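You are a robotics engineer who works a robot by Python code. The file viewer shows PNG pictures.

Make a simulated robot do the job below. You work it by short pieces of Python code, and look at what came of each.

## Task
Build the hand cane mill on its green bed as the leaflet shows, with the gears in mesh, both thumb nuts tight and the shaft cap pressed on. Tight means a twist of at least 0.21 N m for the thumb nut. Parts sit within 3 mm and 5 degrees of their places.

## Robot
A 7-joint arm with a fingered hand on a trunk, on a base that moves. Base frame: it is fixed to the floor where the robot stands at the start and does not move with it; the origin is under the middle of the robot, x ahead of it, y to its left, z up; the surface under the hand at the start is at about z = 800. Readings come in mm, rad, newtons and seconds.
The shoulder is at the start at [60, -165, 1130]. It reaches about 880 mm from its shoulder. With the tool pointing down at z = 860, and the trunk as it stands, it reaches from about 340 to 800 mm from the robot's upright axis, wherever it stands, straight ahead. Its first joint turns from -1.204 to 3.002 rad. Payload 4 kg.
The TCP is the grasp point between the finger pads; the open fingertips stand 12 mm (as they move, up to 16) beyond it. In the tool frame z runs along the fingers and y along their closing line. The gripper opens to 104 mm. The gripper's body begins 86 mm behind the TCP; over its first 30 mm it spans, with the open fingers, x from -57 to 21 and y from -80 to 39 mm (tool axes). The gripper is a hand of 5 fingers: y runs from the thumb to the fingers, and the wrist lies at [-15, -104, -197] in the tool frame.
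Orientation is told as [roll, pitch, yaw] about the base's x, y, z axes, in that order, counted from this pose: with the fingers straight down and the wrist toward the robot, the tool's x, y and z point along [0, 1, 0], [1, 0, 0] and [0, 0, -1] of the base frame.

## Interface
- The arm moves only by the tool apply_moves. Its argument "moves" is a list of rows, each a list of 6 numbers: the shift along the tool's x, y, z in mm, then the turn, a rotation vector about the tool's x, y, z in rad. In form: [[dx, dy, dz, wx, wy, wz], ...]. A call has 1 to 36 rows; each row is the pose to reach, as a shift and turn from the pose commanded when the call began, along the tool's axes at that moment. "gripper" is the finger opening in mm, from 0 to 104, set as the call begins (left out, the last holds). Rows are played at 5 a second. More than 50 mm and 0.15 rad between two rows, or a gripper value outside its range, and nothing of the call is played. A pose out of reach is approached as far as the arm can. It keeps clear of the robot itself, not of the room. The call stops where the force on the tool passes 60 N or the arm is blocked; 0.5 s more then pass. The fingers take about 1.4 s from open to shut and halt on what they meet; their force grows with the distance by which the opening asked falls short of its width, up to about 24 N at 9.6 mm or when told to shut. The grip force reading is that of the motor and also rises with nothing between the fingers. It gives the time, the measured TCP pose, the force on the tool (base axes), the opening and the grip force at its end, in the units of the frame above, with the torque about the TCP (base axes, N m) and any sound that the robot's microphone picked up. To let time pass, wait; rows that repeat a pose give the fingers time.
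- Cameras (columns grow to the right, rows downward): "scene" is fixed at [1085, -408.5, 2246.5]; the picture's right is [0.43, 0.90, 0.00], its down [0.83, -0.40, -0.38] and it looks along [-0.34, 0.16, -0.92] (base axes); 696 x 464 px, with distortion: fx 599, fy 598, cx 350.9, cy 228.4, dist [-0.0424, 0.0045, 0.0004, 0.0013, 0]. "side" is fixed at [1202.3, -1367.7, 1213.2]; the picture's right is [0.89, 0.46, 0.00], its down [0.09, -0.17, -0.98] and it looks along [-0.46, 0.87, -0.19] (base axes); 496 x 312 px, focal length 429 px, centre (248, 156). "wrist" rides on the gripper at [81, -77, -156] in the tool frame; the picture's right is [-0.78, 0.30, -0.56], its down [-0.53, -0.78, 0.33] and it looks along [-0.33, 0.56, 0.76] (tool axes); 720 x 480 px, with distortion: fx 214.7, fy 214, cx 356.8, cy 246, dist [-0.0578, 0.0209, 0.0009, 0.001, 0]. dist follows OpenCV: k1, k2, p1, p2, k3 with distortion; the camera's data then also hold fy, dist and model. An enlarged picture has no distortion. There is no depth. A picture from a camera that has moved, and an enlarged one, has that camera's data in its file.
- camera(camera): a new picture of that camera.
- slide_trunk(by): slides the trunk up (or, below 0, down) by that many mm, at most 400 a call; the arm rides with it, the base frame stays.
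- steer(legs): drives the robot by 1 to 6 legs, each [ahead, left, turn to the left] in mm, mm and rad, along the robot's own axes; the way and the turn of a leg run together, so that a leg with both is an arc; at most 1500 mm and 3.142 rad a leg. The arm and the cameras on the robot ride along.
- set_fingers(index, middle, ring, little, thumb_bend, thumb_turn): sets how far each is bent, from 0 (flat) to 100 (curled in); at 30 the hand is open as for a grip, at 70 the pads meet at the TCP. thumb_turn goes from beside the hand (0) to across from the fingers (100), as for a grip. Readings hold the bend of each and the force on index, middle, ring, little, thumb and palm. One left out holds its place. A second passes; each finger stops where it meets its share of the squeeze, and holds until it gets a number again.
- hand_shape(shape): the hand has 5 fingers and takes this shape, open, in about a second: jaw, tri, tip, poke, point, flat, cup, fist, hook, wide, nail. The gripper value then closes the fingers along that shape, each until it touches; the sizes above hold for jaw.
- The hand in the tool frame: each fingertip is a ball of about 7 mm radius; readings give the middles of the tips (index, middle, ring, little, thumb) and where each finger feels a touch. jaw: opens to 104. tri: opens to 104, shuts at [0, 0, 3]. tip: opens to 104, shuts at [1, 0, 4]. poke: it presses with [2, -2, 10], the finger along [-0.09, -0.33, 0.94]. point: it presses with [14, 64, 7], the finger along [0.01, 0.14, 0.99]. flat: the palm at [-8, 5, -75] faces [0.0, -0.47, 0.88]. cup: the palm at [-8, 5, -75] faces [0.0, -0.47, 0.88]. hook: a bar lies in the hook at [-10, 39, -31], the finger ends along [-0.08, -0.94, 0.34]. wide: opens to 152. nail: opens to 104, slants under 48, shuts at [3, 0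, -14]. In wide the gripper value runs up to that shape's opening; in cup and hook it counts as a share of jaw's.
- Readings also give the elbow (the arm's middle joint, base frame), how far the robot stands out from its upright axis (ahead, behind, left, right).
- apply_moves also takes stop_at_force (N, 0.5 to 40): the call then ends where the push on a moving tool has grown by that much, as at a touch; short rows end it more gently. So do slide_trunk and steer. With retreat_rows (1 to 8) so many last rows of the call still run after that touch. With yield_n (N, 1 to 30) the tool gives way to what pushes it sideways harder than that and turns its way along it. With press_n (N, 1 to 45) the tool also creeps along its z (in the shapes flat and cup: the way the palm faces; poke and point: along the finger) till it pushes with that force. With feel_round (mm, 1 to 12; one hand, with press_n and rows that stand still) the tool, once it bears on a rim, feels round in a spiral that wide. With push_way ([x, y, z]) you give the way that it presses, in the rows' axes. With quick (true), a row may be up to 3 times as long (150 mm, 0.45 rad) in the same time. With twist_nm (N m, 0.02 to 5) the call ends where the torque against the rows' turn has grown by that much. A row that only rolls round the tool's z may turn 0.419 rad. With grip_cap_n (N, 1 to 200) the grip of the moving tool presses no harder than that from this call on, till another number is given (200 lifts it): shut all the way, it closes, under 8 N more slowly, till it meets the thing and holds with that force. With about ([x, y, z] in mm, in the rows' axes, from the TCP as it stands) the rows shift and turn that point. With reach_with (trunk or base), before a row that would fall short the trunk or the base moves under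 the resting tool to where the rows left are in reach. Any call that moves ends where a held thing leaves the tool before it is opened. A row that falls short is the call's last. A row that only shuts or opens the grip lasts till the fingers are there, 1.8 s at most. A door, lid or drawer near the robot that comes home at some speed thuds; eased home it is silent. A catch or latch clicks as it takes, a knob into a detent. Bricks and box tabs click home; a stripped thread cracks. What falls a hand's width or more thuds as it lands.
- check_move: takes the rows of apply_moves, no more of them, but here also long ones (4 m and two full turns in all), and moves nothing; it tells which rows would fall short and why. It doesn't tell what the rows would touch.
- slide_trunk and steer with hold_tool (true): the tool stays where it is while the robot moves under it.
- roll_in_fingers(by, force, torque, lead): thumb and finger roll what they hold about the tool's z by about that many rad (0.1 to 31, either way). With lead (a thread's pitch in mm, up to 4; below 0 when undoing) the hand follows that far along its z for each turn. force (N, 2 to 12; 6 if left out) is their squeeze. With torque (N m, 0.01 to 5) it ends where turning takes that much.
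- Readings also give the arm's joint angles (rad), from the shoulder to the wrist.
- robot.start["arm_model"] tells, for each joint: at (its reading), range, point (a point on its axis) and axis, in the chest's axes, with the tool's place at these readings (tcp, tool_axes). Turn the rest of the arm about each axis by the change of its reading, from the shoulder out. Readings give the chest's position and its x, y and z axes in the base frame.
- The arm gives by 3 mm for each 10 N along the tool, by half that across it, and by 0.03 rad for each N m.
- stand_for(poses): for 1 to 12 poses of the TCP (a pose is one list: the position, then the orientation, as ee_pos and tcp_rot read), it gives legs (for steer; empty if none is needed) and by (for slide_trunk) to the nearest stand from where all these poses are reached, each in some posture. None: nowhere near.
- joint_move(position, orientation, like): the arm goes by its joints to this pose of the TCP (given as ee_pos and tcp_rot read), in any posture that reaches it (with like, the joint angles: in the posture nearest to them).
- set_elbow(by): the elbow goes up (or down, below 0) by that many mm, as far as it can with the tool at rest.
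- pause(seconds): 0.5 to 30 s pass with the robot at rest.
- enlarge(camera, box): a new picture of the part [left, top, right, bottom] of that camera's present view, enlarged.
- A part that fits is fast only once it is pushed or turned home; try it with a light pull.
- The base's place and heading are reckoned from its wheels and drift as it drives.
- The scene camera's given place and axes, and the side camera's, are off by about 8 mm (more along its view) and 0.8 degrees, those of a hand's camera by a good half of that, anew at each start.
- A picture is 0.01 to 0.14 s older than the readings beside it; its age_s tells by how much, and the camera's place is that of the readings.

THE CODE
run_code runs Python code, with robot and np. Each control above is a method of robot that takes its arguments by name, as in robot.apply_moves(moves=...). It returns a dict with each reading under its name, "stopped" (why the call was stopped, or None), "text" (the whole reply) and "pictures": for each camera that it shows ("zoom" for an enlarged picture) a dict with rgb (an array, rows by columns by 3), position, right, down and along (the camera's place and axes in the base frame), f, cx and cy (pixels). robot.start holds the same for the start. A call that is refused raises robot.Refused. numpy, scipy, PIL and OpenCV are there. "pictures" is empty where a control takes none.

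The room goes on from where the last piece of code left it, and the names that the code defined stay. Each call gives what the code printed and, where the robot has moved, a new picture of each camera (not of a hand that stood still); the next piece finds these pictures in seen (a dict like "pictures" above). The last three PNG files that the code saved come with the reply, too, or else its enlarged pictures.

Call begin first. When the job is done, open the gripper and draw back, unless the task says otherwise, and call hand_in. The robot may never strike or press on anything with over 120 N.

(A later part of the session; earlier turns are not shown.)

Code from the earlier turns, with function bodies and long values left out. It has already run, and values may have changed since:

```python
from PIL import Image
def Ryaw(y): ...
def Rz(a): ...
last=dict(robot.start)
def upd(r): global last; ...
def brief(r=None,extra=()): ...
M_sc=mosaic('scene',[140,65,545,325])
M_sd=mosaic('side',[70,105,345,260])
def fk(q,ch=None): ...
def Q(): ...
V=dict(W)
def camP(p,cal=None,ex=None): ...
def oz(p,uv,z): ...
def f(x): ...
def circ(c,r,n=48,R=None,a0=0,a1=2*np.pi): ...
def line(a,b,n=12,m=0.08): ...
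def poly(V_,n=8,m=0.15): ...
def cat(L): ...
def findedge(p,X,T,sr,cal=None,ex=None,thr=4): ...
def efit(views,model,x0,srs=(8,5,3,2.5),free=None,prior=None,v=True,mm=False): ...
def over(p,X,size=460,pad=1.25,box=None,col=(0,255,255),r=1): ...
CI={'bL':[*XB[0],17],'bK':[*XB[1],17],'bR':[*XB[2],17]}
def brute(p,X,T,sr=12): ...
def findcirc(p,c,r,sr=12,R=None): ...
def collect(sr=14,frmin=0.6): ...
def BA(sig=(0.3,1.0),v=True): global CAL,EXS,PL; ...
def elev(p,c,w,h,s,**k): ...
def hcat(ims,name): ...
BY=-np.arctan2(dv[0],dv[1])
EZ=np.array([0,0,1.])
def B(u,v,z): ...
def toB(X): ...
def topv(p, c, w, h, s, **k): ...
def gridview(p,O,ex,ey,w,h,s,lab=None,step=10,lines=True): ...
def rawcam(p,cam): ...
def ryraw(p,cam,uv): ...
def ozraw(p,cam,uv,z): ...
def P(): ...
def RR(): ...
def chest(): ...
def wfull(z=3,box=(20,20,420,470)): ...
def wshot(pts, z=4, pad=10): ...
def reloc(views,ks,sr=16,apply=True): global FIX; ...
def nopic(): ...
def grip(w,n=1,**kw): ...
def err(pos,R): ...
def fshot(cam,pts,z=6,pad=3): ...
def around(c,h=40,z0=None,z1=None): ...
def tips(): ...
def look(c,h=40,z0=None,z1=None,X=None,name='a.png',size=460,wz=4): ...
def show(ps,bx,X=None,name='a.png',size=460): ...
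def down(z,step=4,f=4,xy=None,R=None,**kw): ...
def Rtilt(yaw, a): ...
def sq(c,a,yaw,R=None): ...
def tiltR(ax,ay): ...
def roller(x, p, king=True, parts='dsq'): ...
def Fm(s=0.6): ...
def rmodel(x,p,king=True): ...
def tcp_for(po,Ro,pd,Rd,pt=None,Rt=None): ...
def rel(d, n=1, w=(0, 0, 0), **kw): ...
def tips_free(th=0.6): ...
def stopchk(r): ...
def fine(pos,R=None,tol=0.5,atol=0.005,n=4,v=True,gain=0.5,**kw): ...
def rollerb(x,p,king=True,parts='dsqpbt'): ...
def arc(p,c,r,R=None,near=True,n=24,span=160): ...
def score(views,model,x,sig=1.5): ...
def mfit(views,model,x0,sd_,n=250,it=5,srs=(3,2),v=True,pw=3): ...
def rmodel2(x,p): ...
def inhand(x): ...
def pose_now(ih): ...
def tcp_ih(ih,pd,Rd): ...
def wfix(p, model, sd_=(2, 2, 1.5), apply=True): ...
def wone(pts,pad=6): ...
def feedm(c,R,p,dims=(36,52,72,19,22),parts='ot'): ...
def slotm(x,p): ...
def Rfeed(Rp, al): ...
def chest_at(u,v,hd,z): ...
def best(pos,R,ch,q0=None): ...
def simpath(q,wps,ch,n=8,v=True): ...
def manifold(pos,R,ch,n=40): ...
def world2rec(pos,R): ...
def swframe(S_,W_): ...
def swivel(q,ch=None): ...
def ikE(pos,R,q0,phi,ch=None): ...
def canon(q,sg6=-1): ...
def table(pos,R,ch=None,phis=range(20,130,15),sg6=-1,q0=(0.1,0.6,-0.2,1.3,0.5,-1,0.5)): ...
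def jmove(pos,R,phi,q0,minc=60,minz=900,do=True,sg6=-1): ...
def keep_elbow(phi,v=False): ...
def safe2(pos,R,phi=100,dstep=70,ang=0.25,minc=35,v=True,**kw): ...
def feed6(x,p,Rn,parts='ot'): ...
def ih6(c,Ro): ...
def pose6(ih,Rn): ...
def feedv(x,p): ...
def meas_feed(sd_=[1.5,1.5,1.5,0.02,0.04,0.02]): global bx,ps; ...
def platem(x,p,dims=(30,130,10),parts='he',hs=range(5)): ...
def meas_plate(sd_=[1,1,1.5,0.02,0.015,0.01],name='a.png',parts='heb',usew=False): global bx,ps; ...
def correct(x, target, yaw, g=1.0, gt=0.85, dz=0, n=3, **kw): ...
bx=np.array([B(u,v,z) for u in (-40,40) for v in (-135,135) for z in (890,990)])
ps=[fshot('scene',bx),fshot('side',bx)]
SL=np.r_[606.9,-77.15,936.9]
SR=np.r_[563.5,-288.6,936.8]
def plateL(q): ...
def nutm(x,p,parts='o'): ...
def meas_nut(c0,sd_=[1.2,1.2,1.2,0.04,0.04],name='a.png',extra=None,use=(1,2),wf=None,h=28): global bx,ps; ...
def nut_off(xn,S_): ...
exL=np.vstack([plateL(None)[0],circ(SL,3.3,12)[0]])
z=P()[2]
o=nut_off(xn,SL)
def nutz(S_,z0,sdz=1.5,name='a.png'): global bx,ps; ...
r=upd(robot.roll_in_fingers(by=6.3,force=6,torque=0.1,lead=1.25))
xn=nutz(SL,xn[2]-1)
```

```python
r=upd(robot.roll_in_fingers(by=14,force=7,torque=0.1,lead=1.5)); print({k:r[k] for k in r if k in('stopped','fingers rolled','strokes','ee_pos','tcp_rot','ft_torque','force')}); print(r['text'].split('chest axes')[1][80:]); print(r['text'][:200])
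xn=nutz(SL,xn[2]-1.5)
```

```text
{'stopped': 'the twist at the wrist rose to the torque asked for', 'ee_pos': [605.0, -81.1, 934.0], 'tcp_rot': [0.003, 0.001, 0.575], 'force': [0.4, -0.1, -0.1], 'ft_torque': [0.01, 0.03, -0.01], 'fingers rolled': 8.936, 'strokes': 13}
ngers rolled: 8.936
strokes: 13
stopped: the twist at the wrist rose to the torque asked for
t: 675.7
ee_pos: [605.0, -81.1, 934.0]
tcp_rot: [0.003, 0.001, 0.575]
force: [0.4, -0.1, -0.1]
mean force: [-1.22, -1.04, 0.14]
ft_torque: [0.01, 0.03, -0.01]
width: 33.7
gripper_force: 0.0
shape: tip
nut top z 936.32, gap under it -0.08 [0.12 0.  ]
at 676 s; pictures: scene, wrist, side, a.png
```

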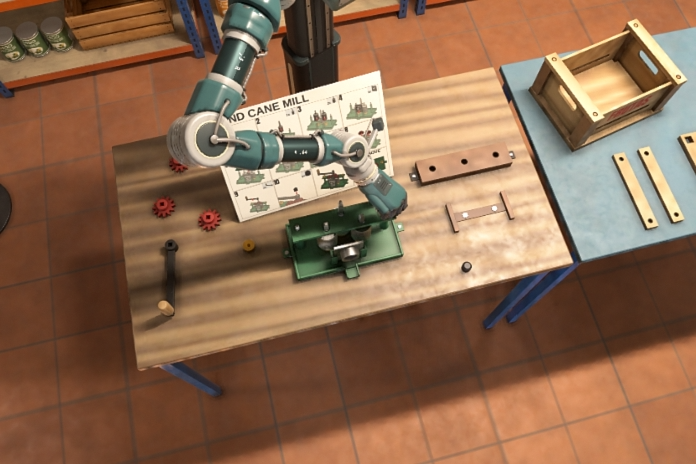

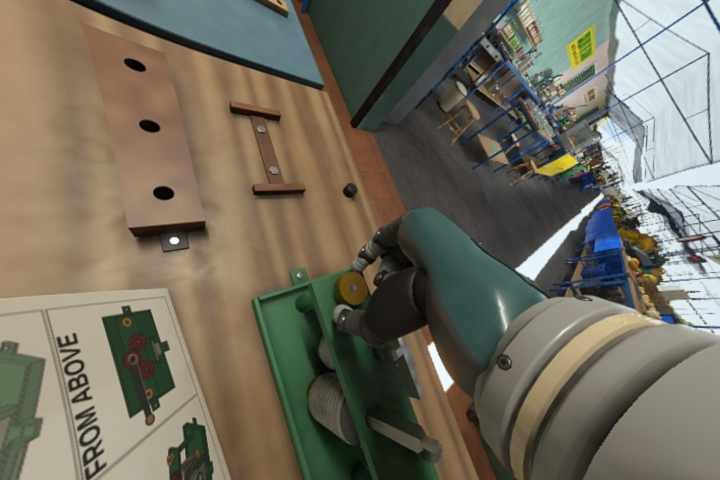

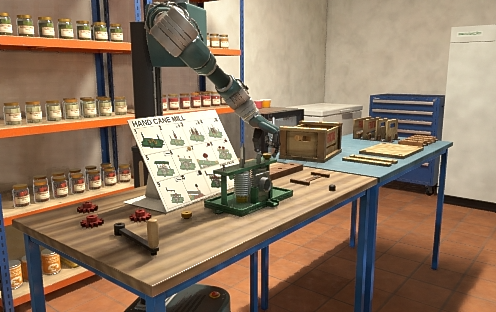

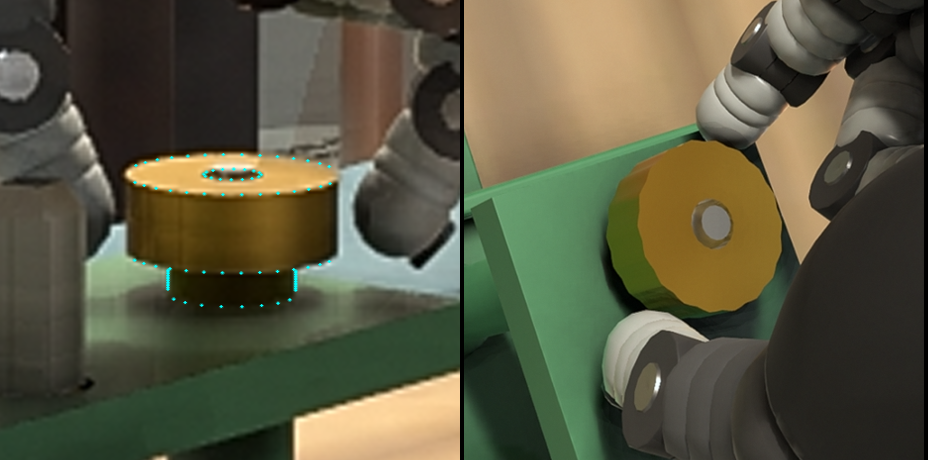

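```python
def Tm(n=5):
    T=[];F=[]
    for i in range(n):
        r=upd(robot.pause(seconds=0.5)); T.append(r['ft_torque']); F.append(r['force'])
    return np.mean(T,0),np.mean(F,0)
def tighten(S_,goal=0.30,maxa=1.0):
    T0,F0=Tm(6); print('free',T0.round(3),F0)
    grip(30,1); grip(10,3,grip_cap_n=22); print(last['finger forces'],last.get('touch'))
    T1,F1=Tm(3); print('gripped',T1.round(3),F1)
    a=0
    while a<maxa:
        st=0.06 if a==0 or Tz<goal-0.08 else 0.025
        r=rel([0,0,0],2,[0,0,-st]); a+=st
        T,F=Tm(3); Tn=T-T0+np.cross(P()-S_,F-F0)/1000; Tz=Tn[2]
        print('a %.3f Tz %.3f (raw %.3f)'%(a,Tz,(T-T0)[2]),F.round(1),last['finger forces'][0],last['finger forces'][4],r['stopped'],last.get('sound',''))
        if Tz>goal: break
    return a,Tz
a,Tz=tighten(SL)
xn=nutz(SL,xn[2]); print(last['text'])
```

```text
free [ 0.02  0.   -0.01] [0.12 0.25 0.43]
[20.2, 0.0, 0.0, 0.1, 18.9, 0.1] [[-0.7, 12.8, 3.1], None, None, None, [-1.9, -13.6, 3.3]]
gripped [0.02 0.   0.12] [-4.77  5.77 -0.57]
a 0.060 Tz 0.206 (raw 0.205) [-4.5  4.7  0.9] 21.6 20.4 None 
a 0.120 Tz 0.233 (raw 0.228) [-5.1  4.8 -0.4] 21.5 19.9 None 
a 0.145 Tz 0.240 (raw 0.238) [-4.   4.8  0.1] 21.6 19.5 None 
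a 0.170 Tz 0.069 (raw 0.072) [ 4.2 11.7  0.1] 10.4 11.7 None 
a 0.230 Tz 0.001 (raw 0.015) [ 5.7 13.8  2.9] 2.3 12.1 None 
a 0.290 Tz 0.007 (raw 0.025) [ 4.2 12.3  4.2] 4.8 13.2 None 
a 0.350 Tz 0.001 (raw 0.005) [ 5.6 13.5  4.6] 3.9 12.2 None 
a 0.410 Tz -0.012 (raw -0.002) [ 6.7 13.3  5.7] 2.3 12.7 None 
a 0.470 Tz -0.024 (raw -0.005) [ 7.4 12.6  5.9] 2.2 12.4 None 
a 0.530 Tz -0.042 (raw -0.032) [ 7.  11.8  5.6] 2.3 11.7 None 
a 0.590 Tz 0.005 (raw -0.005) [ 7.  10.8  6.1] 3.5 10.9 None 
a 0.650 Tz 0.002 (raw -0.015) [ 6.9 11.1  7.4] 2.7 12.8 None 
a 0.710 Tz -0.016 (raw -0.012) [7.3 9.7 8.9] 1.9 13.0 None 
a 0.770 Tz -0.008 (raw -0.005) [7.4 9.6 8.8] 2.2 13.4 None 
a 0.830 Tz 0.032 (raw 0.035) [ 7.7 10.2  9.3] 2.8 12.9 None 
a 0.890 Tz 0.040 (raw 0.042) [ 7.9 10.   9.6] 3.1 13.2 None 
a 0.950 Tz 0.050 (raw 0.032) [ 7.3  9.9 10.3] 3.2 13.2 None 
a 1.010 Tz 0.030 (raw 0.022) [10.  10.9  8.9] 5.1 12.6 None 
nut top z 936.18, gap under it -0.22 [0.05 0.  ]
t: 723.8
ee_pos: [612.0, -75.5, 940.5]
tcp_rot: [0.013, -0.016, -0.426]
force: [9.7, 10.7, 8.8]
mean force: [9.99, 10.95, 9.07]
ft_torque: [0.08, -0.04, 0.01]
width: 9.2
gripper_force: 0.6
shape: tip
bend: [63.0, 94.0, 96.0, 97.0, 76.0, 97.0]
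finger forces: [5.1, 0.0, 0.0, 0.1, 12.6, 0.1]
fingertips: [[0.8, 13.8, 4.7], [-8.3, -4.7, -48.1], [-25.0, -7.3, -55.8], [-35.9, -8.9, -63.0], [10.4, -2.4, -0.2]]
touch: [[-2.1, 10.6, 5.2], -, -, -, [5.1, -4.2, 5.0]]
joint angles: [1.042, 0.784, -1.808, 2.105, 0.337, -1.627, 2.168]
elbow: [512.9, -348.5, 1241.9]
trunk travel left (down, up): [-869.0, 41.0]
robot x, y, heading: [164.0, -17.4, 0.198]
stands out: [467.0, 240.0, 240.0, 462.0]
chest position: [171.0, -19.9, 1373.9]
chest axes: [[0.981, 0.1942, -0.0036], [-0.1942, 0.981, 0.0005], [0.0036, 0.0002, 1.0]]
at 724 s; pictures: scene, wrist, side, a.png
```

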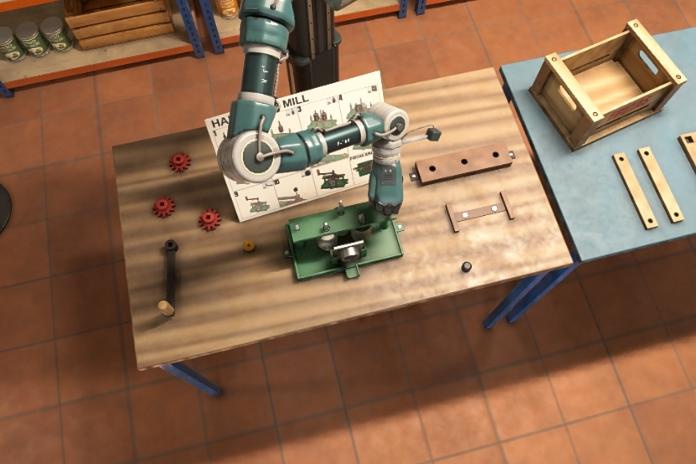

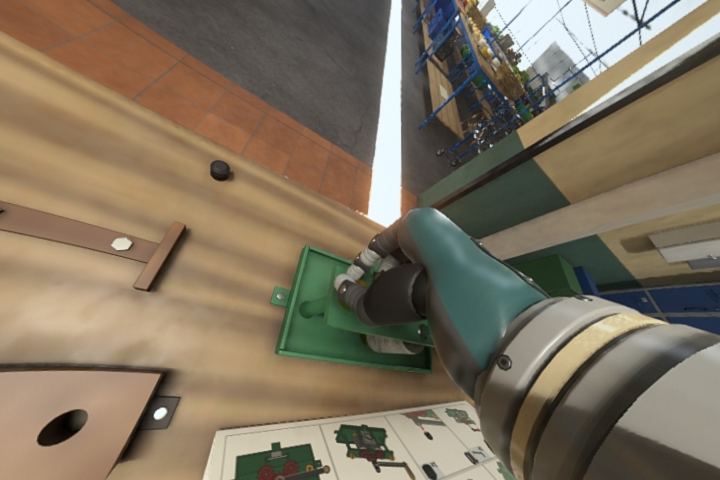

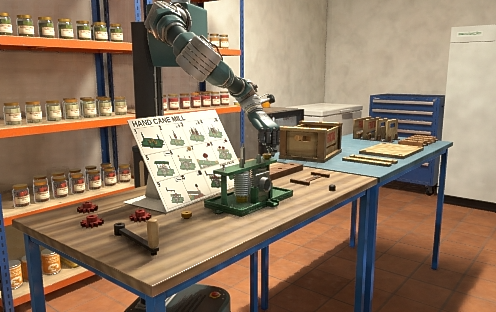

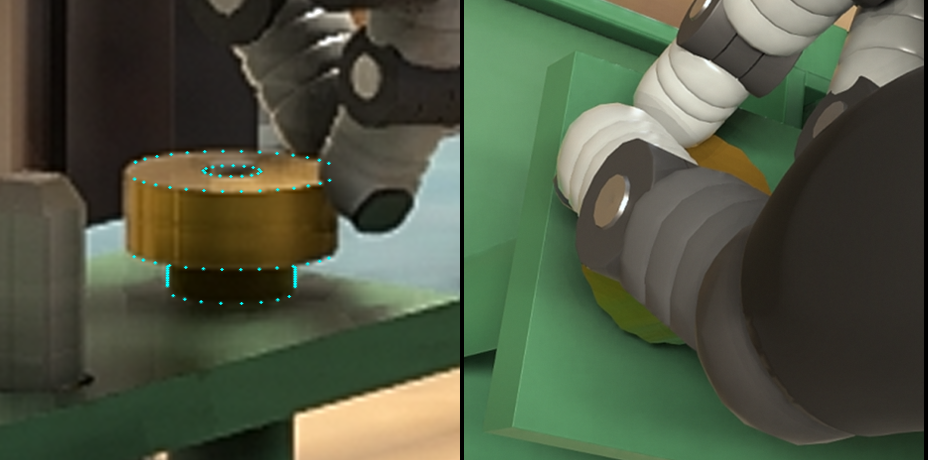

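```python
rel([2,2,18],6); print(Fm(),last['finger forces'])
grip(44,2); upd(robot.hand_shape(shape='tri')); grip(44,2)
Rn=Ryaw(BY+np.radians(50))
safe2(SL+[0,0,25],Rn,100); Fm()
m=wone(around(SL,40)); xw=mfit([m],lambda x,p:nutm(x,p),np.r_[SL[:2],936.3],[2,2,0],n=150,it=4); print(xw-SL,P()-SL)
xn=nutz(SL,936.3)
```

```text
[-0.12 -0.24  0.11] [0.1, 0.0, 0.0, 0.0, 0.0, 0.0]
at [607.4 -76.6 961.6] [-0.   -0.01  0.67] q [ 1.16  1.12 -1.87  2.16  0.36 -0.74  1.12] F [0.0, -0.1, 0.5] clear 134 margin 0.35 sw 102 chest z 1373.0
fit [606.753, -77.01, 936.3] ['52/58:0.58']
[-0.15  0.14 -0.6 ] [ 0.45  0.64 24.71]
nut top z 936.31, gap under it -0.09 [0.05 0.  ]
at 742 s; pictures: scene, wrist, side, a.png
```

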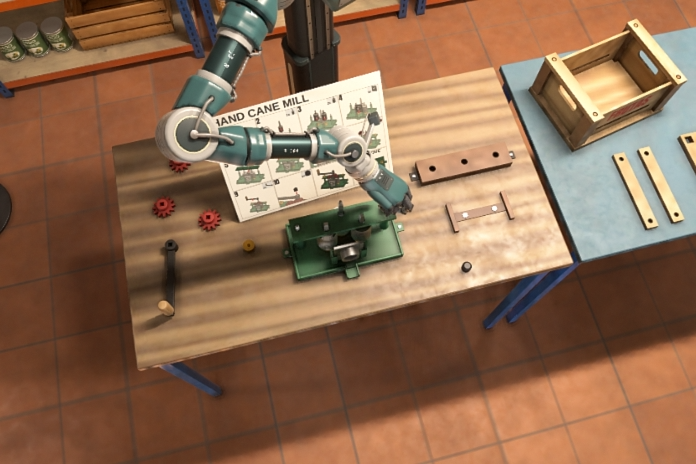

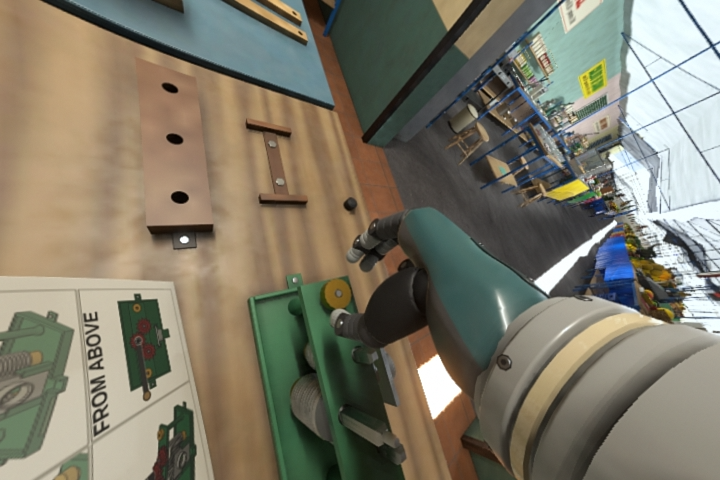

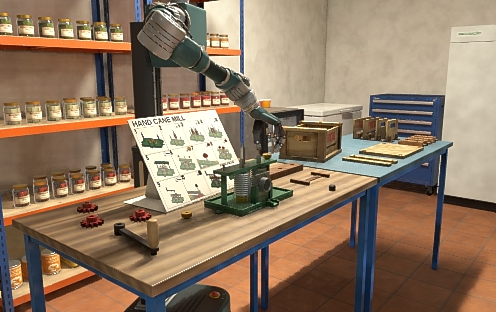

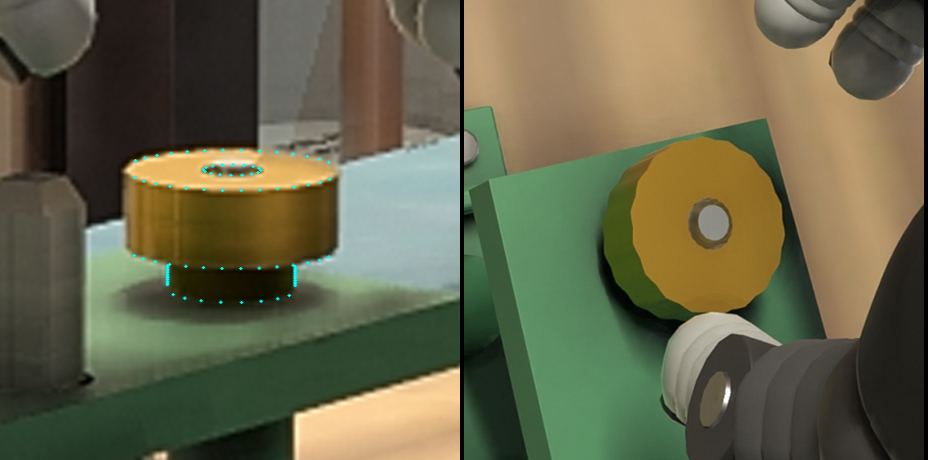

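```python
def lobes(m,c):
    X,T=circ(c,14.85,192); e,n,ok=findedge(m,X,T,3.5)
    Y=np.array([oz(m,q,c[2]) for q in e]); r=np.linalg.norm(Y[:,:2]-c[:2],axis=1); a=np.linspace(0,2*np.pi,192,endpoint=False)
    out=[]
    for k in range(10,26):
        A=np.c_[np.ones(192),np.cos(a),np.sin(a),np.cos(2*a),np.sin(2*a),np.cos(k*a),np.sin(k*a)]; s=np.linalg.lstsq(A[ok],r[ok],rcond=None)[0]
        out.append((np.hypot(s[5],s[6]),k,np.degrees(np.arctan2(s[6],s[5])/k-BY)%(360/k)))
    return np.round(max(out),2)
print('lobes before',lobes(m,xw))
def tighten(S_,goal=0.30,maxa=0.7,cap=200):
    T0,F0=Tm(6); print('free',T0.round(3),F0)
    grip(32,1); grip(8,3,grip_cap_n=cap); print(last['finger forces'],last.get('touch'))
    T1,F1=Tm(3); print('gripped',T1.round(3),F1)
    a=0; Tmax=0; Tz=(T1-T0)[2]
    while a<maxa:
        st=0.05 if Tz<goal-0.08 else 0.025
        r=rel([0,0,0],2,[0,0,-st]); a+=st
        T,F=Tm(4); Tn=T-T0+np.cross(P()-S_,F-F0)/1000; Tz=Tn[2]; Tmax=max(Tmax,Tz)
        print('a %.3f Tz %.3f (raw %.3f)'%(a,Tz,(T-T0)[2]),F.round(1),last['finger forces'],[t[:2] for t in (last['fingertips'][0],last['fingertips'][1],last['fingertips'][4])],r['stopped'])
        if Tz>goal or Tz<Tmax-0.05 or np.linalg.norm(F[:2])>12 or abs(last['fingertips'][4][0])>7: break
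    return a,Tz
stopchk(rel(xw+[0,0,-2]-P(),10,stop_at_force=2.5))
a,Tz=tighten(SL)
grip(26,2); grip(44,2); brief(extra=['finger forces'])
if tips_free(): rel([0,0,25],5); Fm(); m=wone(around(SL,40)); xw=mfit([m],lambda x,p:nutm(x,p),np.r_[SL[:2],936.3],[2,2,0],n=150,it=4); print('lobes after',lobes(m,xw))
xn=nutz(SL,936.3)
```

```text
lobes before [ 0.12 18.    0.01]
free [ 0.01 -0.   -0.01] [-0.13  0.    0.12]
[9.5, 10.9, 0.0, 0.0, 21.7, 0.0] [[7.3, 13.3, 2.9], [-6.9, 12.7, 2.7], None, None, [0.1, -13.7, 1.9]]
gripped [-0.01 -0.   -0.06] [-2.73 -1.23 -0.07]
a 0.050 Tz -0.037 (raw -0.038) [-3.6  0.2 -0.2] [8.3, 10.5, 0.0, 0.1, 21.4, 0.1] [[9.3, 15.4], [-9.5, 18.3], [-0.6, -19.4]] None
a 0.100 Tz 0.000 (raw 0.000) [-5.1  1.3 -0.4] [9.9, 10.0, 0.0, 0.0, 22.1, 0.1] [[8.2, 15.6], [-9.8, 16.9], [-0.9, -18.8]] None
a 0.150 Tz 0.099 (raw 0.098) [-3.4  0.4  0.2] [9.3, 10.6, 0.1, 0.0, 20.0, 0.0] [[7.7, 15.5], [-9.8, 18.2], [-0.6, -19.3]] None
a 0.200 Tz 0.141 (raw 0.143) [-4.1  2.6 -0.2] [9.3, 11.7, 0.1, 0.0, 21.8, 0.1] [[7.4, 16.3], [-9.8, 18.2], [0.7, -19.3]] None
a 0.250 Tz 0.171 (raw 0.175) [-3.2  3.1 -0.3] [9.2, 12.4, 0.1, 0.1, 21.2, 0.1] [[8.7, 15.2], [-9.8, 18.2], [-1.0, -19.0]] None
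a 0.300 Tz 0.239 (raw 0.240) [-3.8  2.4 -0.1] [8.7, 12.6, 0.0, 0.0, 21.2, 0.1] [[8.7, 15.2], [-9.8, 18.2], [0.0, -17.5]] None
a 0.325 Tz 0.236 (raw 0.230) [-4.   2.7 -0.1] [7.9, 13.3, 0.0, 0.0, 21.9, 0.0] [[8.7, 15.2], [-9.8, 18.2], [-0.1, -18.4]] None
a 0.350 Tz 0.190 (raw 0.190) [-3.7  4.5 -0.3] [8.6, 13.9, 0.0, 0.0, 21.1, 0.0] [[8.7, 15.2], [-7.0, 18.2], [-0.4, -18.9]] None
a 0.400 Tz 0.188 (raw 0.183) [-4.3  3.6 -0.2] [7.7, 13.3, 0.0, 0.1, 21.1, 0.0] [[8.4, 13.7], [-7.0, 18.2], [0.9, -18.8]] None
t 780.7 pos [602.6, -77.9, 934.2] rot [-0.004, -0.003, 0.269] F [0.4, -0.5, -0.4] T [-0.01, 0.01, -0.01] w 41.9 gf 0.0 stop None finger forces [0.0, 0.0, 0.0, 0.0, 0.0, 0.1]
fit [605.772, -76.563, 936.3] ['52/58:0.56']
lobes after [ 0.16 18.   16.16]
nut top z 936.31, gap under it -0.09 [0.08 0.  ]
at 783 s; pictures: scene, wrist, side, a.png
```

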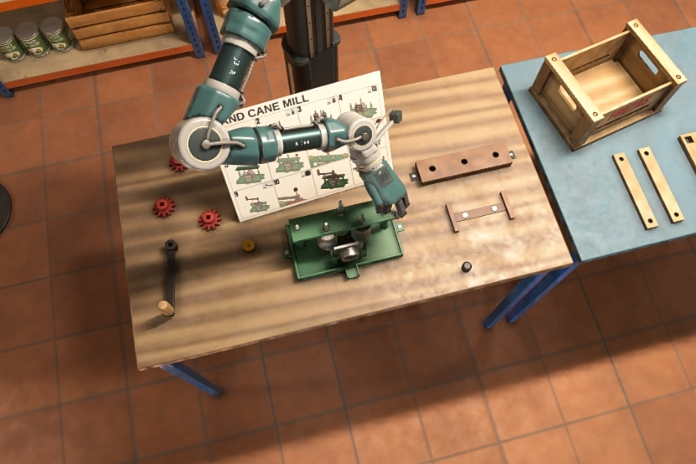

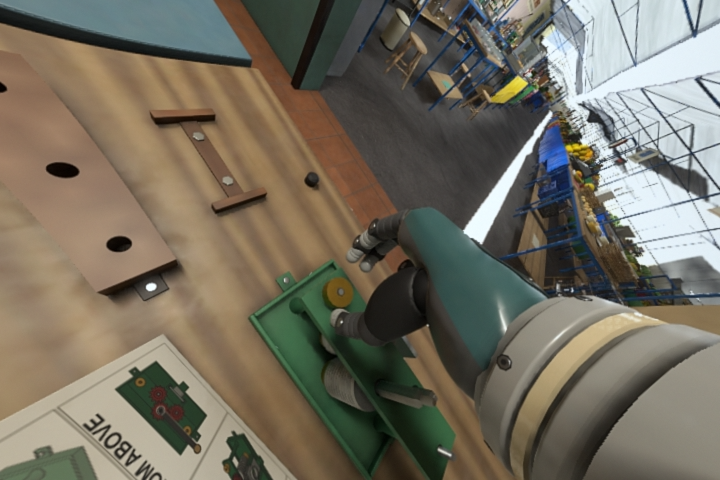

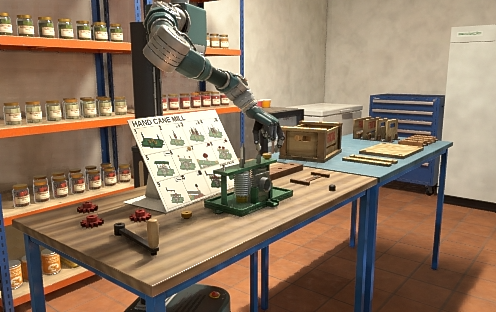

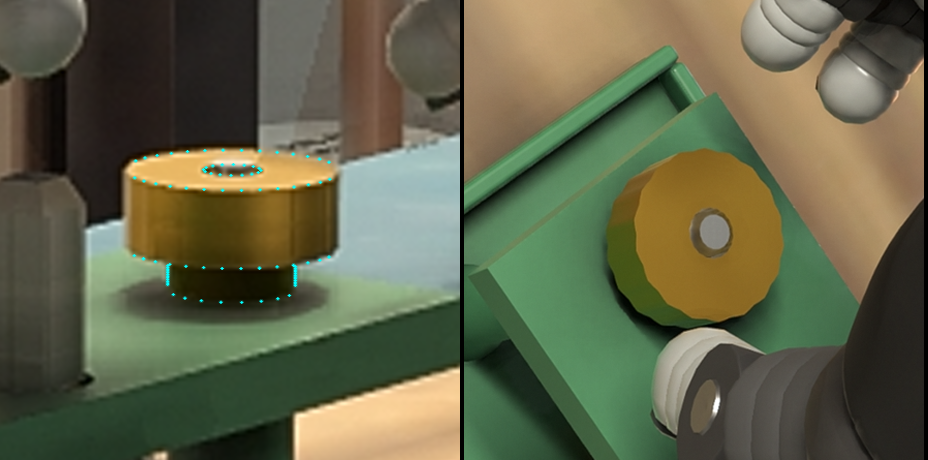

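```python
def lobe_phase(m,c,k=18):
    X,T=circ(c,14.85,216); e,n,ok=findedge(m,X,T,4)
    Y=np.array([oz(m,q,c[2]) for q in e]); r=np.linalg.norm(Y[:,:2]-c[:2],axis=1); a=np.arctan2(Y[:,1]-c[1],Y[:,0]-c[0])
    # keep the arc away from the camera and the fingers (clean silhouette)
    v=camP(m)[0]-c; far=np.cos(a-np.arctan2(v[1],v[0]))<0.1; yy=m['R'][:,1]; fing=np.abs(np.cos(a-np.arctan2(yy[1],yy[0])))>0.8
    ok=ok&far&~fing&(abs(r-14.8)<0.8)
    A=np.c_[np.ones(len(a)),np.cos(a),np.sin(a),np.cos(k*a),np.sin(k*a)]; s=np.linalg.lstsq(A[ok],r[ok],rcond=None)[0]
    return round(float(np.degrees(np.arctan2(s[4],s[3])/k-BY)%(360/k)),1),round(float(np.hypot(s[3],s[4])),2),int(ok.sum())
def nutphase(S_):
    m=wone(around(S_,20),3); x=efit([m],lambda x,p:cat([circ(x,14.85,40),circ(x,4,16)]),mfit([m],lambda x,p:nutm(x,p),np.r_[S_[:2],936.3],[1.5,1.5,0],n=80,it=3,v=False),srs=(3,2),free=[0,1],v=False)
    return lobe_phase(m,x),m,x
Rn=Ryaw(BY+np.radians(60))
safe2(SL+[0,0,22],Rn,100); Fm(); ph,m,xw=nutphase(SL); print(ph)
stopchk(rel(xw+[0,0,-2.3]-P(),10,stop_at_force=2.5))
def tighten(S_,goal=0.30,maxa=0.8,cap=200):
    T0,F0=Tm(6); print('free',T0.round(3),F0,nutphase(S_)[0])
    grip(32,1); grip(0,3,grip_cap_n=cap); print(last['finger forces'],last.get('touch'))
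    T1,F1=Tm(3); print('gripped',T1.round(3),F1)
    a=0; Tmax=0; Tz=(T1-T0)[2]
    while a<maxa:
        st=0.07 if Tz<goal-0.12 else 0.04
        r=rel([0,0,0],2,[0,0,-st]); a+=st; Ti=r['ft_torque'][2]-T0[2]
        T,F=Tm(4); Tz=(T-T0)[2]; Tmax=max(Tmax,Tz)
        print('a %.2f first %.2f Tz %.3f'%(a,Ti,Tz),F.round(1),last['finger forces'],'thumb x',last['fingertips'][4][0],nutphase(S_)[0],r['stopped'])
        if Tz>goal or Tz<Tmax-0.1 or np.linalg.norm(F[:2])>12 or abs(last['fingertips'][4][0])>7: break
    return a,Tz
a,Tz=tighten(SL)
ph,m,xw=nutphase(SL); Image.fromarray(m['rgb']).save('a.png')
grip(26,2); grip(44,2); brief(extra=['finger forces']); print(nutphase(SL)[0])
```

```text
at [605.9 -77.9 960.5] [-0.   -0.    0.85] q [ 1.13  1.15 -1.81  2.12  0.55 -0.6   0.78] F [-0.2, -0.3, 0.1] clear 134 margin 0.40 sw 102 chest z 1373.4
(16.2, 0.17, 70)
free [-0.01 -0.01  0.  ] [ 0.13  0.13 -0.3 ] (16.6, 0.2, 71)
[7.8, 8.9, 0.0, 0.1, 16.0, 0.0] [[7.2, 8.8, 4.6], [-5.7, 9.3, 3.9], None, None, [-0.5, -17.4, 3.1]]
gripped [ 0.01 -0.02  0.  ] [0.57 0.37 1.03]
a 0.07 first 0.09 Tz 0.076 [-0.5  0.6 -0. ] [13.6, 13.9, 0.0, 0.0, 23.4, 0.0] thumb x -0.7 (17.8, 0.11, 64) None
a 0.14 first 0.18 Tz 0.228 [-2.3  2.4 -0.2] [13.7, 10.0, 0.1, 0.0, 22.9, 0.1] thumb x -2.4 (16.9, 0.12, 67) None
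a 0.18 first 0.25 Tz 0.276 [-1.4  2.1 -0.3] [16.2, 10.7, 0.0, 0.0, 23.8, 0.0] thumb x -1.8 (14.7, 0.2, 68) None
a 0.22 first 0.26 Tz 0.291 [-0.9  2.2 -0. ] [19.4, 11.5, 0.0, 0.0, 24.3, 0.0] thumb x -1.8 (10.7, 0.2, 65) None
a 0.26 first 0.28 Tz 0.263 [-0.8  1.   0.3] [13.1, 10.4, 0.0, 0.0, 22.9, 0.1] thumb x -1.8 (8.5, 0.14, 68) None
a 0.30 first 0.22 Tz 0.201 [0.5 1.  0.8] [16.4, 12.4, 0.0, 0.0, 24.9, 0.1] thumb x -2.7 (5.9, 0.15, 66) None
a 0.34 first 0.23 Tz 0.226 [ 2.2 -0.   0.3] [16.7, 13.3, 0.0, 0.1, 24.7, 0.0] thumb x -1.6 (6.6, 0.16, 66) None
a 0.38 first 0.30 Tz 0.328 [0.4 1.8 0. ] [17.6, 12.6, 0.0, 0.0, 25.4, 0.0] thumb x -2.1 (5.0, 0.13, 68) None
t 822.6 pos [606.3, -80.0, 933.4] rot [-0.003, -0.001, 0.468] F [-0.9, -0.8, -0.3] T [0.02, -0.01, 0.03] w 43.9 gf 0.1 stop None finger forces [0.1, 0.0, 0.0, 0.0, 0.0, 0.0]
(4.5, 0.13, 70)
at 823 s; pictures: scene, wrist, side, a.png
```

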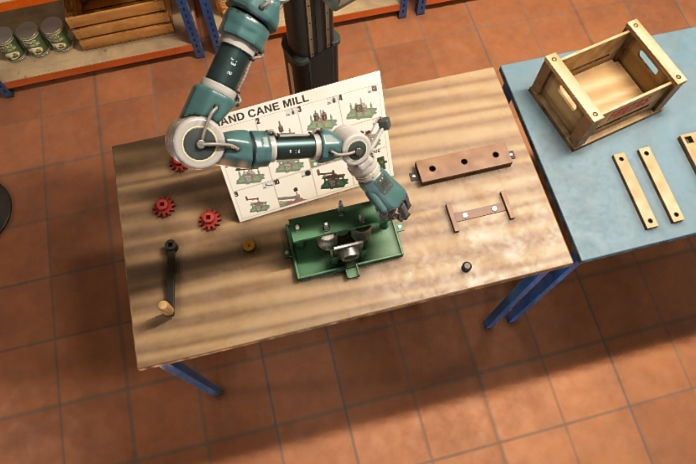

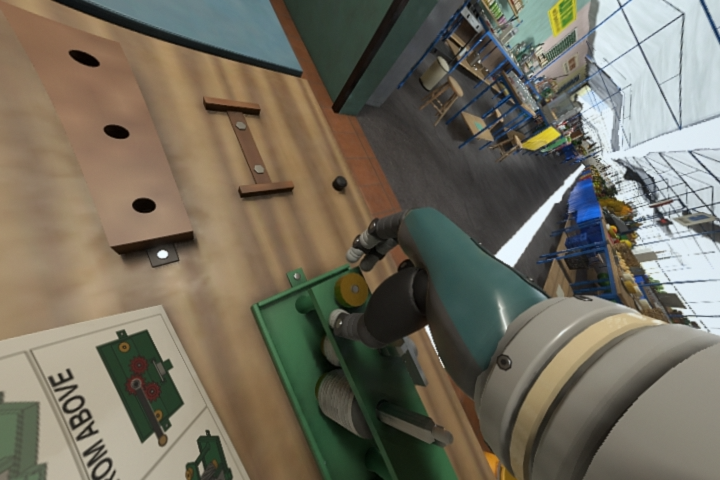

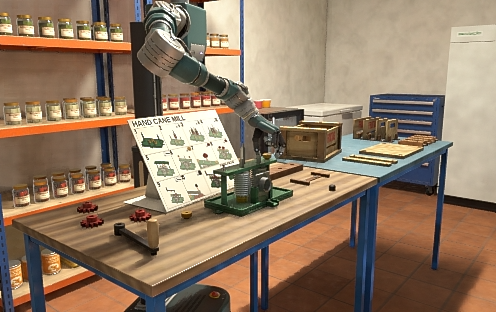

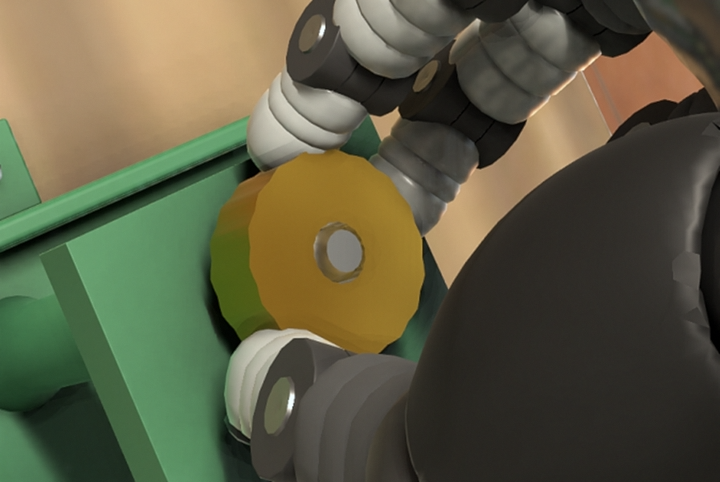

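```python
stopchk(rel([0,0,40],6,stop_at_force=3)); safe2(B(40,60,1060),Ryaw(BY+0.6),92)
def gearm(x,p,dims=(11.2,13.9,30.0,14),parts='sht'):
    c=np.array(x[:3]); R=tiltR(x[3],x[4])@Rz(x[5]); a,rh,ro,hh=dims; L=[]
    if 's' in parts: L.append(poly([c+R@np.array([sx*a/2,sy*a/2,0]) for sx,sy in((1,1),(-1,1),(-1,-1),(1,-1))],5))
    if 'h' in parts: L.append(circ(c,rh,32,R))
    if 't' in parts:
        for k in range(12):
            Rk_=R@Rz(k*np.pi/6)
            for s in (1,-1): L.append(line(c+Rk_@np.array([24.0,s*TW[0],-hh]),c+Rk_@np.array([29.5,s*TW[1],-hh]),3))
    return cat(L)
TW=[3.0,1.0]
G={}
for k in ('g1','g2','g3'):
    G[k]=mfit([M_sc,M_sd],lambda x,p:gearm(x,p,parts='sh'),[*CI[k][:3],0,0,BY],[0.3,0.3,0,0,0,0.3],n=200,it=4); print(k,np.degrees(G[k][5]-BY))
ims=[gridview(M_sc,G[k][:3]-[0,0,14],Rz(G[k][5])[:,1],Rz(G[k][5])[:,0],70,70,6.5) for k in G]
hcat(ims,'a.png')
xh=mfit([M_sc,M_sd,V['J']],lambda x,p:gearm(x,p,parts='sh'),[*CI['ck'][:3],0,0,BY-0.14],[0.3,0.3,0,0,0,0.1],n=200,it=4); print('crank',np.degrees(xh[5]-BY))
Rc_=Rz(xh[5]); cc=xh[:3]+Rc_@np.array([85,0,-8])
hcat([gridview(M_sc,cc,Rc_[:,0],-Rc_[:,1],220,50,6,lab=(85,0,1,1))],'b.png')
hcat([gridview(M_sd,cc+[0,0,25],Rc_[:,0],-EZ,220,110,6,lab=(85,cc[2]+25,1,-1))],'c.png')
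```

```text
at [ 636.4 -133.4 1061. ] [ 0.  -0.   0.4] q [ 1.1   1.33 -1.49  2.29  0.68 -0.96  1.03] F [-0.6, 0.0, 0.2] clear 221 margin 0.22 sw 94 chest z 1373.6
fit [207.176, -485.706, 823.981, 0.0, 0.0, -0.632] ['47/52:0.25', '51/52:0.29']
g1 -24.606682495633354
fit [313.593, -567.438, 823.97, 0.0, 0.0, -0.296] ['50/52:0.26', '51/52:0.37']
g2 -5.360185395258942
fit [399.154, -472.45, 823.956, 0.0, 0.0, -0.441] ['47/52:0.25', '48/52:0.43']
g3 -13.68700572235026
fit [428.785, -584.128, 825.967, 0.0, 0.0, -0.345] ['51/52:0.40', '50/52:0.44', '46/52:0.40']
crank -8.18458916272619
at 828 s; pictures: scene, wrist, side, a.png, b.png, c.png
```

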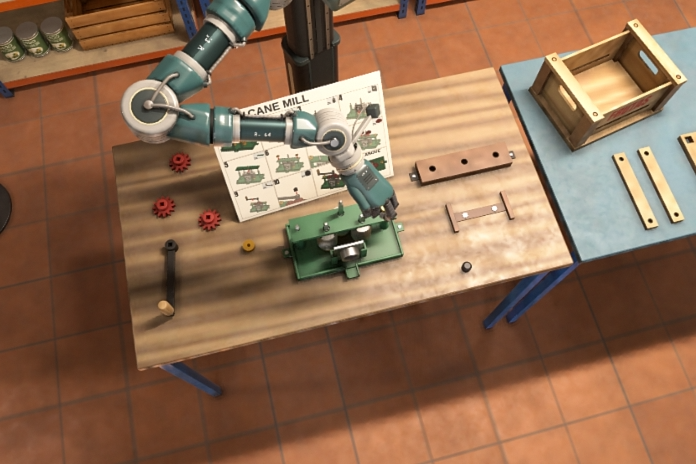

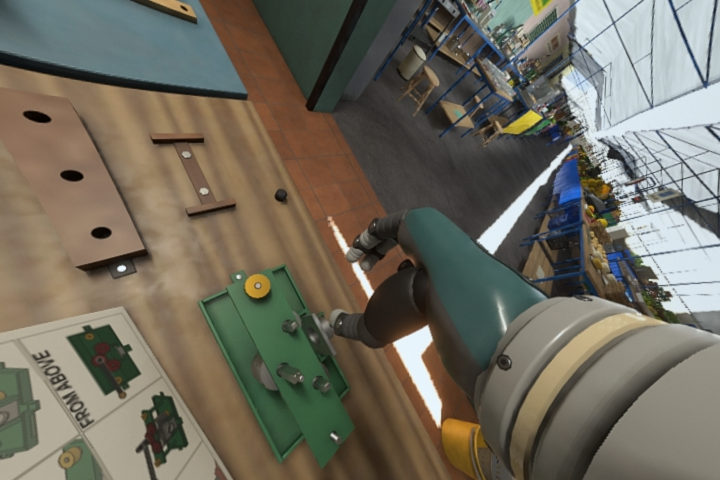

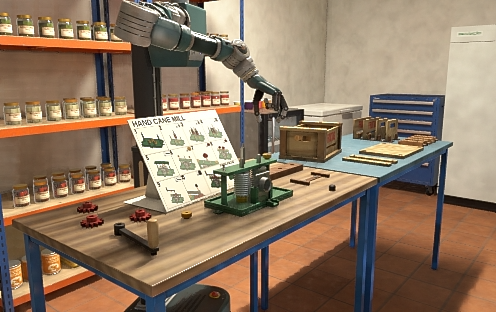

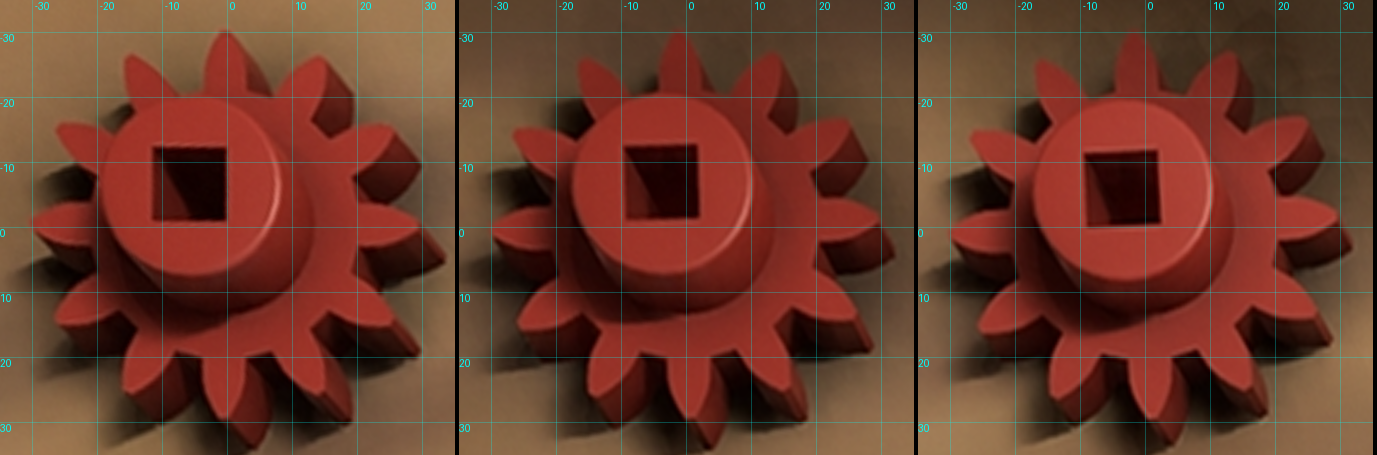

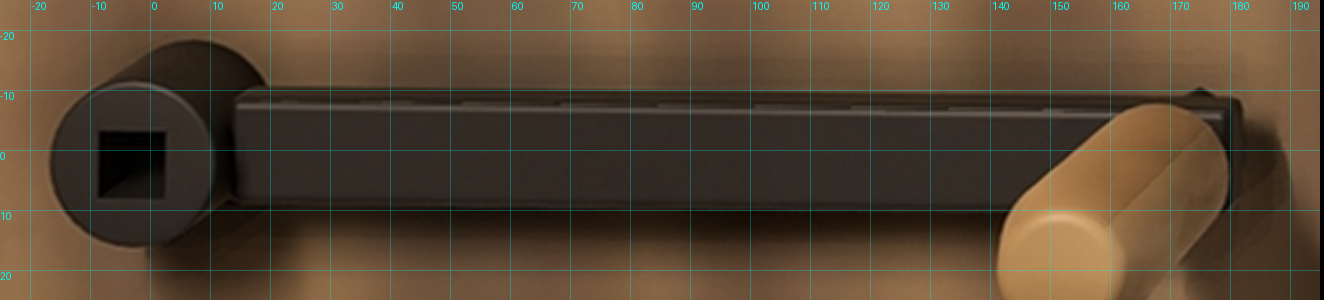

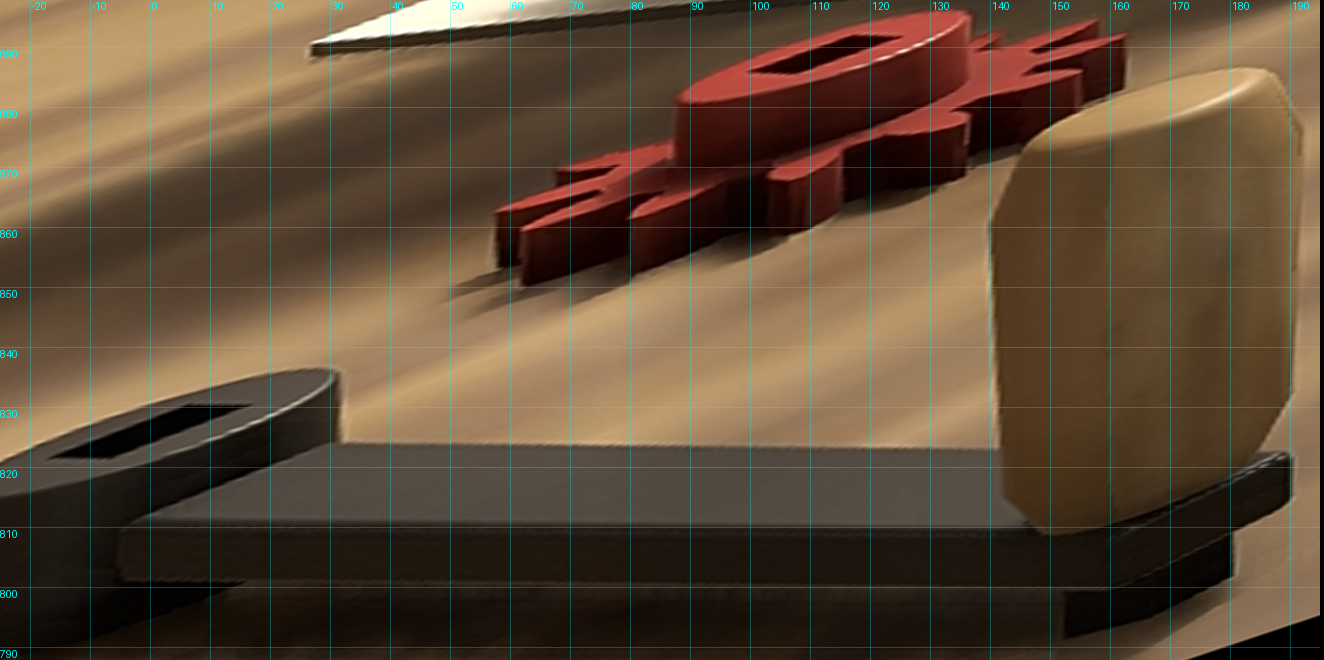

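```python
def gearm(x,p,dims=(11.2,13.9,30.0,14),parts='sht'):
    c=np.array(x[:3]); R=tiltR(x[3],x[4])@Rz(x[5]); a,rh,ro,hh=dims; L=[]
    if 's' in parts: L.append(poly([c+R@np.array([sx*a/2,sy*a/2,0]) for sx,sy in((1,1),(-1,1),(-1,-1),(1,-1))],5))
    if 'h' in parts: L.append(circ(c,rh,32,R))
    if 't' in parts:
        X=TP_[0]@R.T+c; L.append((X,TP_[1]@R.T))
    return cat(L)
def teethpts(prof=((23.5,3.15),(26,2.55),(28.5,1.5)),z=-14):
    X=[];T=[]
    for k in range(12):
        R=Rz(k*np.pi/6)
        for s in (1,-1):
            for (r,w),sl in zip(prof,(-0.12,-0.33,-0.5)):
                X.append(R@np.array([r,s*w,z])); t=np.array([1,s*sl,0]); T.append(R@t/np.linalg.norm(t))
    return np.array(X),np.array(T)
TP_=teethpts()
for k in G:
    G[k]=mfit([M_sc],gearm,G[k],[0.3,0.3,0,0,0,0.04],n=150,it=4); print(k,np.degrees(G[k][5]-BY))
hcat([over(M_sc,gearm(G[k],M_sc)[0]) for k in G],'a.png')
ch=chest_at(-560,-60,0.0,1390); print(toB(fk(Q(),ch)[2][1]))
for nm,pos,psi in [('n1',CI['n1'][:3],55),('sR',SR,55),('g3',G['g3'][:3],30),('g2',G['g2'][:3],0),('g1',G['g1'][:3],0),('g1',G['g1'][:3],45),('K',B(-15,0,1020),45),('K',B(-15,0,940),45),('crank',B(0,-435,816),82),('crankK',B(-15,-72,1010),0)]:
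    print(nm,psi); table(pos,Ryaw(BY+np.radians(psi)),ch,phis=(70,95,120))
```

```text
fit [206.63, -485.804, 823.981, 0.0, 0.0, -0.636] ['107/124:0.45']
g1 -24.8479844935284
fit [313.111, -567.588, 823.97, 0.0, 0.0, -0.266] ['112/124:0.41']
g2 -3.61805820854474
fit [398.695, -472.58, 823.956, 0.0, 0.0, -0.396] ['115/124:0.39']
g3 -11.053847625632638
[-470.17 -205.81 1390.58]
n1 55
   sw 70 [ 0.22  0.77 -0.56  1.25  1.41 -0.7  -0.95] m 1.17 cl 17 e 0.0
   sw 95 [ 0.5   0.93 -1.13  1.25  1.77 -0.44 -0.96] m 1.09 cl 17 e 0.0
   sw 120 [ 0.93  0.96 -1.84  1.25  2.56 -0.22 -1.42] m 0.31 cl 17 e 0.0
sR 55
   sw 70 [ 0.56  0.82 -0.89  1.58  1.1  -0.8  -0.26] m 0.94 cl 82 e 0.0
   sw 95 [ 0.99  0.92 -1.54  1.58  1.24 -0.5  -0.06] m 0.94 cl 109 e 0.0
   sw 120 [ 1.44  0.83 -2.21  1.58  1.28 -0.2   0.22] m 0.36 cl 109 e 0.0
g3 30
   sw 70 [-0.37  0.72 -0.01  1.6   1.02 -0.62 -0.49] m 0.78 cl 10 e 0.0
   sw 95 [-0.28  1.02 -0.39  1.6   0.98 -0.34 -0.11] m 0.87 cl 10 e 0.0
   sw 120 [ 0.22  1.24 -1.17  1.6   0.07 -0.15  1.11] m 0.91 cl 10 e 0.0
g2 0
   sw 70 [-0.63  0.53  0.36  1.66  0.76 -0.58 -0.13] m 0.52 cl 76 e 0.0
   sw 95 [-0.72  0.83  0.11  1.66  0.53 -0.37  0.45] m 0.43 cl 76 e 0.0
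   sw 120 [-0.69  1.14 -0.22  1.66 -0.16 -0.3   1.47] m 0.46 cl 76 e 0.0
g1 0
   sw 70 [-0.84  0.11  0.52  1.9   0.77 -0.6  -0.46] m 0.32 cl 130 e 0.0
   sw 95 [-0.97  0.43  0.28  1.9   0.44 -0.38  0.18] m 0.18 cl 130 e 0.0
   sw 120 [-1.04  0.76  0.05  1.9  -0.31 -0.36  1.23] m 0.11 cl 130 e 0.0
g1 45
   sw 70 [-0.76  0.31  0.56  1.74  1.31 -1.   -1.4 ] m 0.39 cl 144 e 0.0
   sw 95 [-0.91  0.6   0.34  1.74  1.54 -0.67 -1.34] m 0.24 cl 144 e 0.0
   sw 120 [-1.01  0.91  0.11  1.74  1.92 -0.33 -1.45] m 0.14 cl 144 e 0.0
K 45
   sw 70 [ 0.85  0.72 -1.15  1.79  0.79 -0.99  0.44] m 0.73 cl 117 e 0.0
   sw 95 [ 1.3   0.76 -1.74  1.79  0.84 -0.74  0.76] m 0.73 cl 146 e 0.0
   sw 120 [ 1.68  0.62 -2.27  1.79  0.76 -0.48  1.18] m 0.29 cl 146 e 0.0
K 45
   sw 70 [ 0.75  0.66 -1.19  1.63  0.69 -0.83  0.41] m 0.88 cl 72 e 0.0
   sw 95 [ 1.14  0.69 -1.75  1.63  0.7  -0.62  0.79] m 0.82 cl 105 e 0.0
   sw 120 [ 1.48  0.56 -2.26  1.63  0.52 -0.43  1.33] m 0.30 cl 105 e 0.0
crank 82
   sw 70 [ 0.74  0.69 -0.64  0.12  1.77 -1.27 -2.23] m 0.09 cl 113 e 19.5
   sw 95 [ 0.74  0.69 -0.72  0.12  1.86 -1.27 -2.23] m 0.09 cl 113 e 19.5
   sw 120 [ 0.75  0.7  -0.92  0.12  2.05 -1.26 -2.24] m 0.09 cl 113 e 19.5
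crankK 0
   sw 70 [ 0.78  0.76 -1.16  1.91  0.38 -1.39  1.29] m 0.60 cl 101 e 0.0
   sw 95 [ 1.27  0.79 -1.77  1.91  0.53 -1.22  1.63] m 0.60 cl 147 e 0.0
   sw 120 [ 1.67  0.64 -2.31  1.91  0.62 -1.02  1.97] m 0.26 cl 147 e 0.0
at 828 s; pictures: a.png
```

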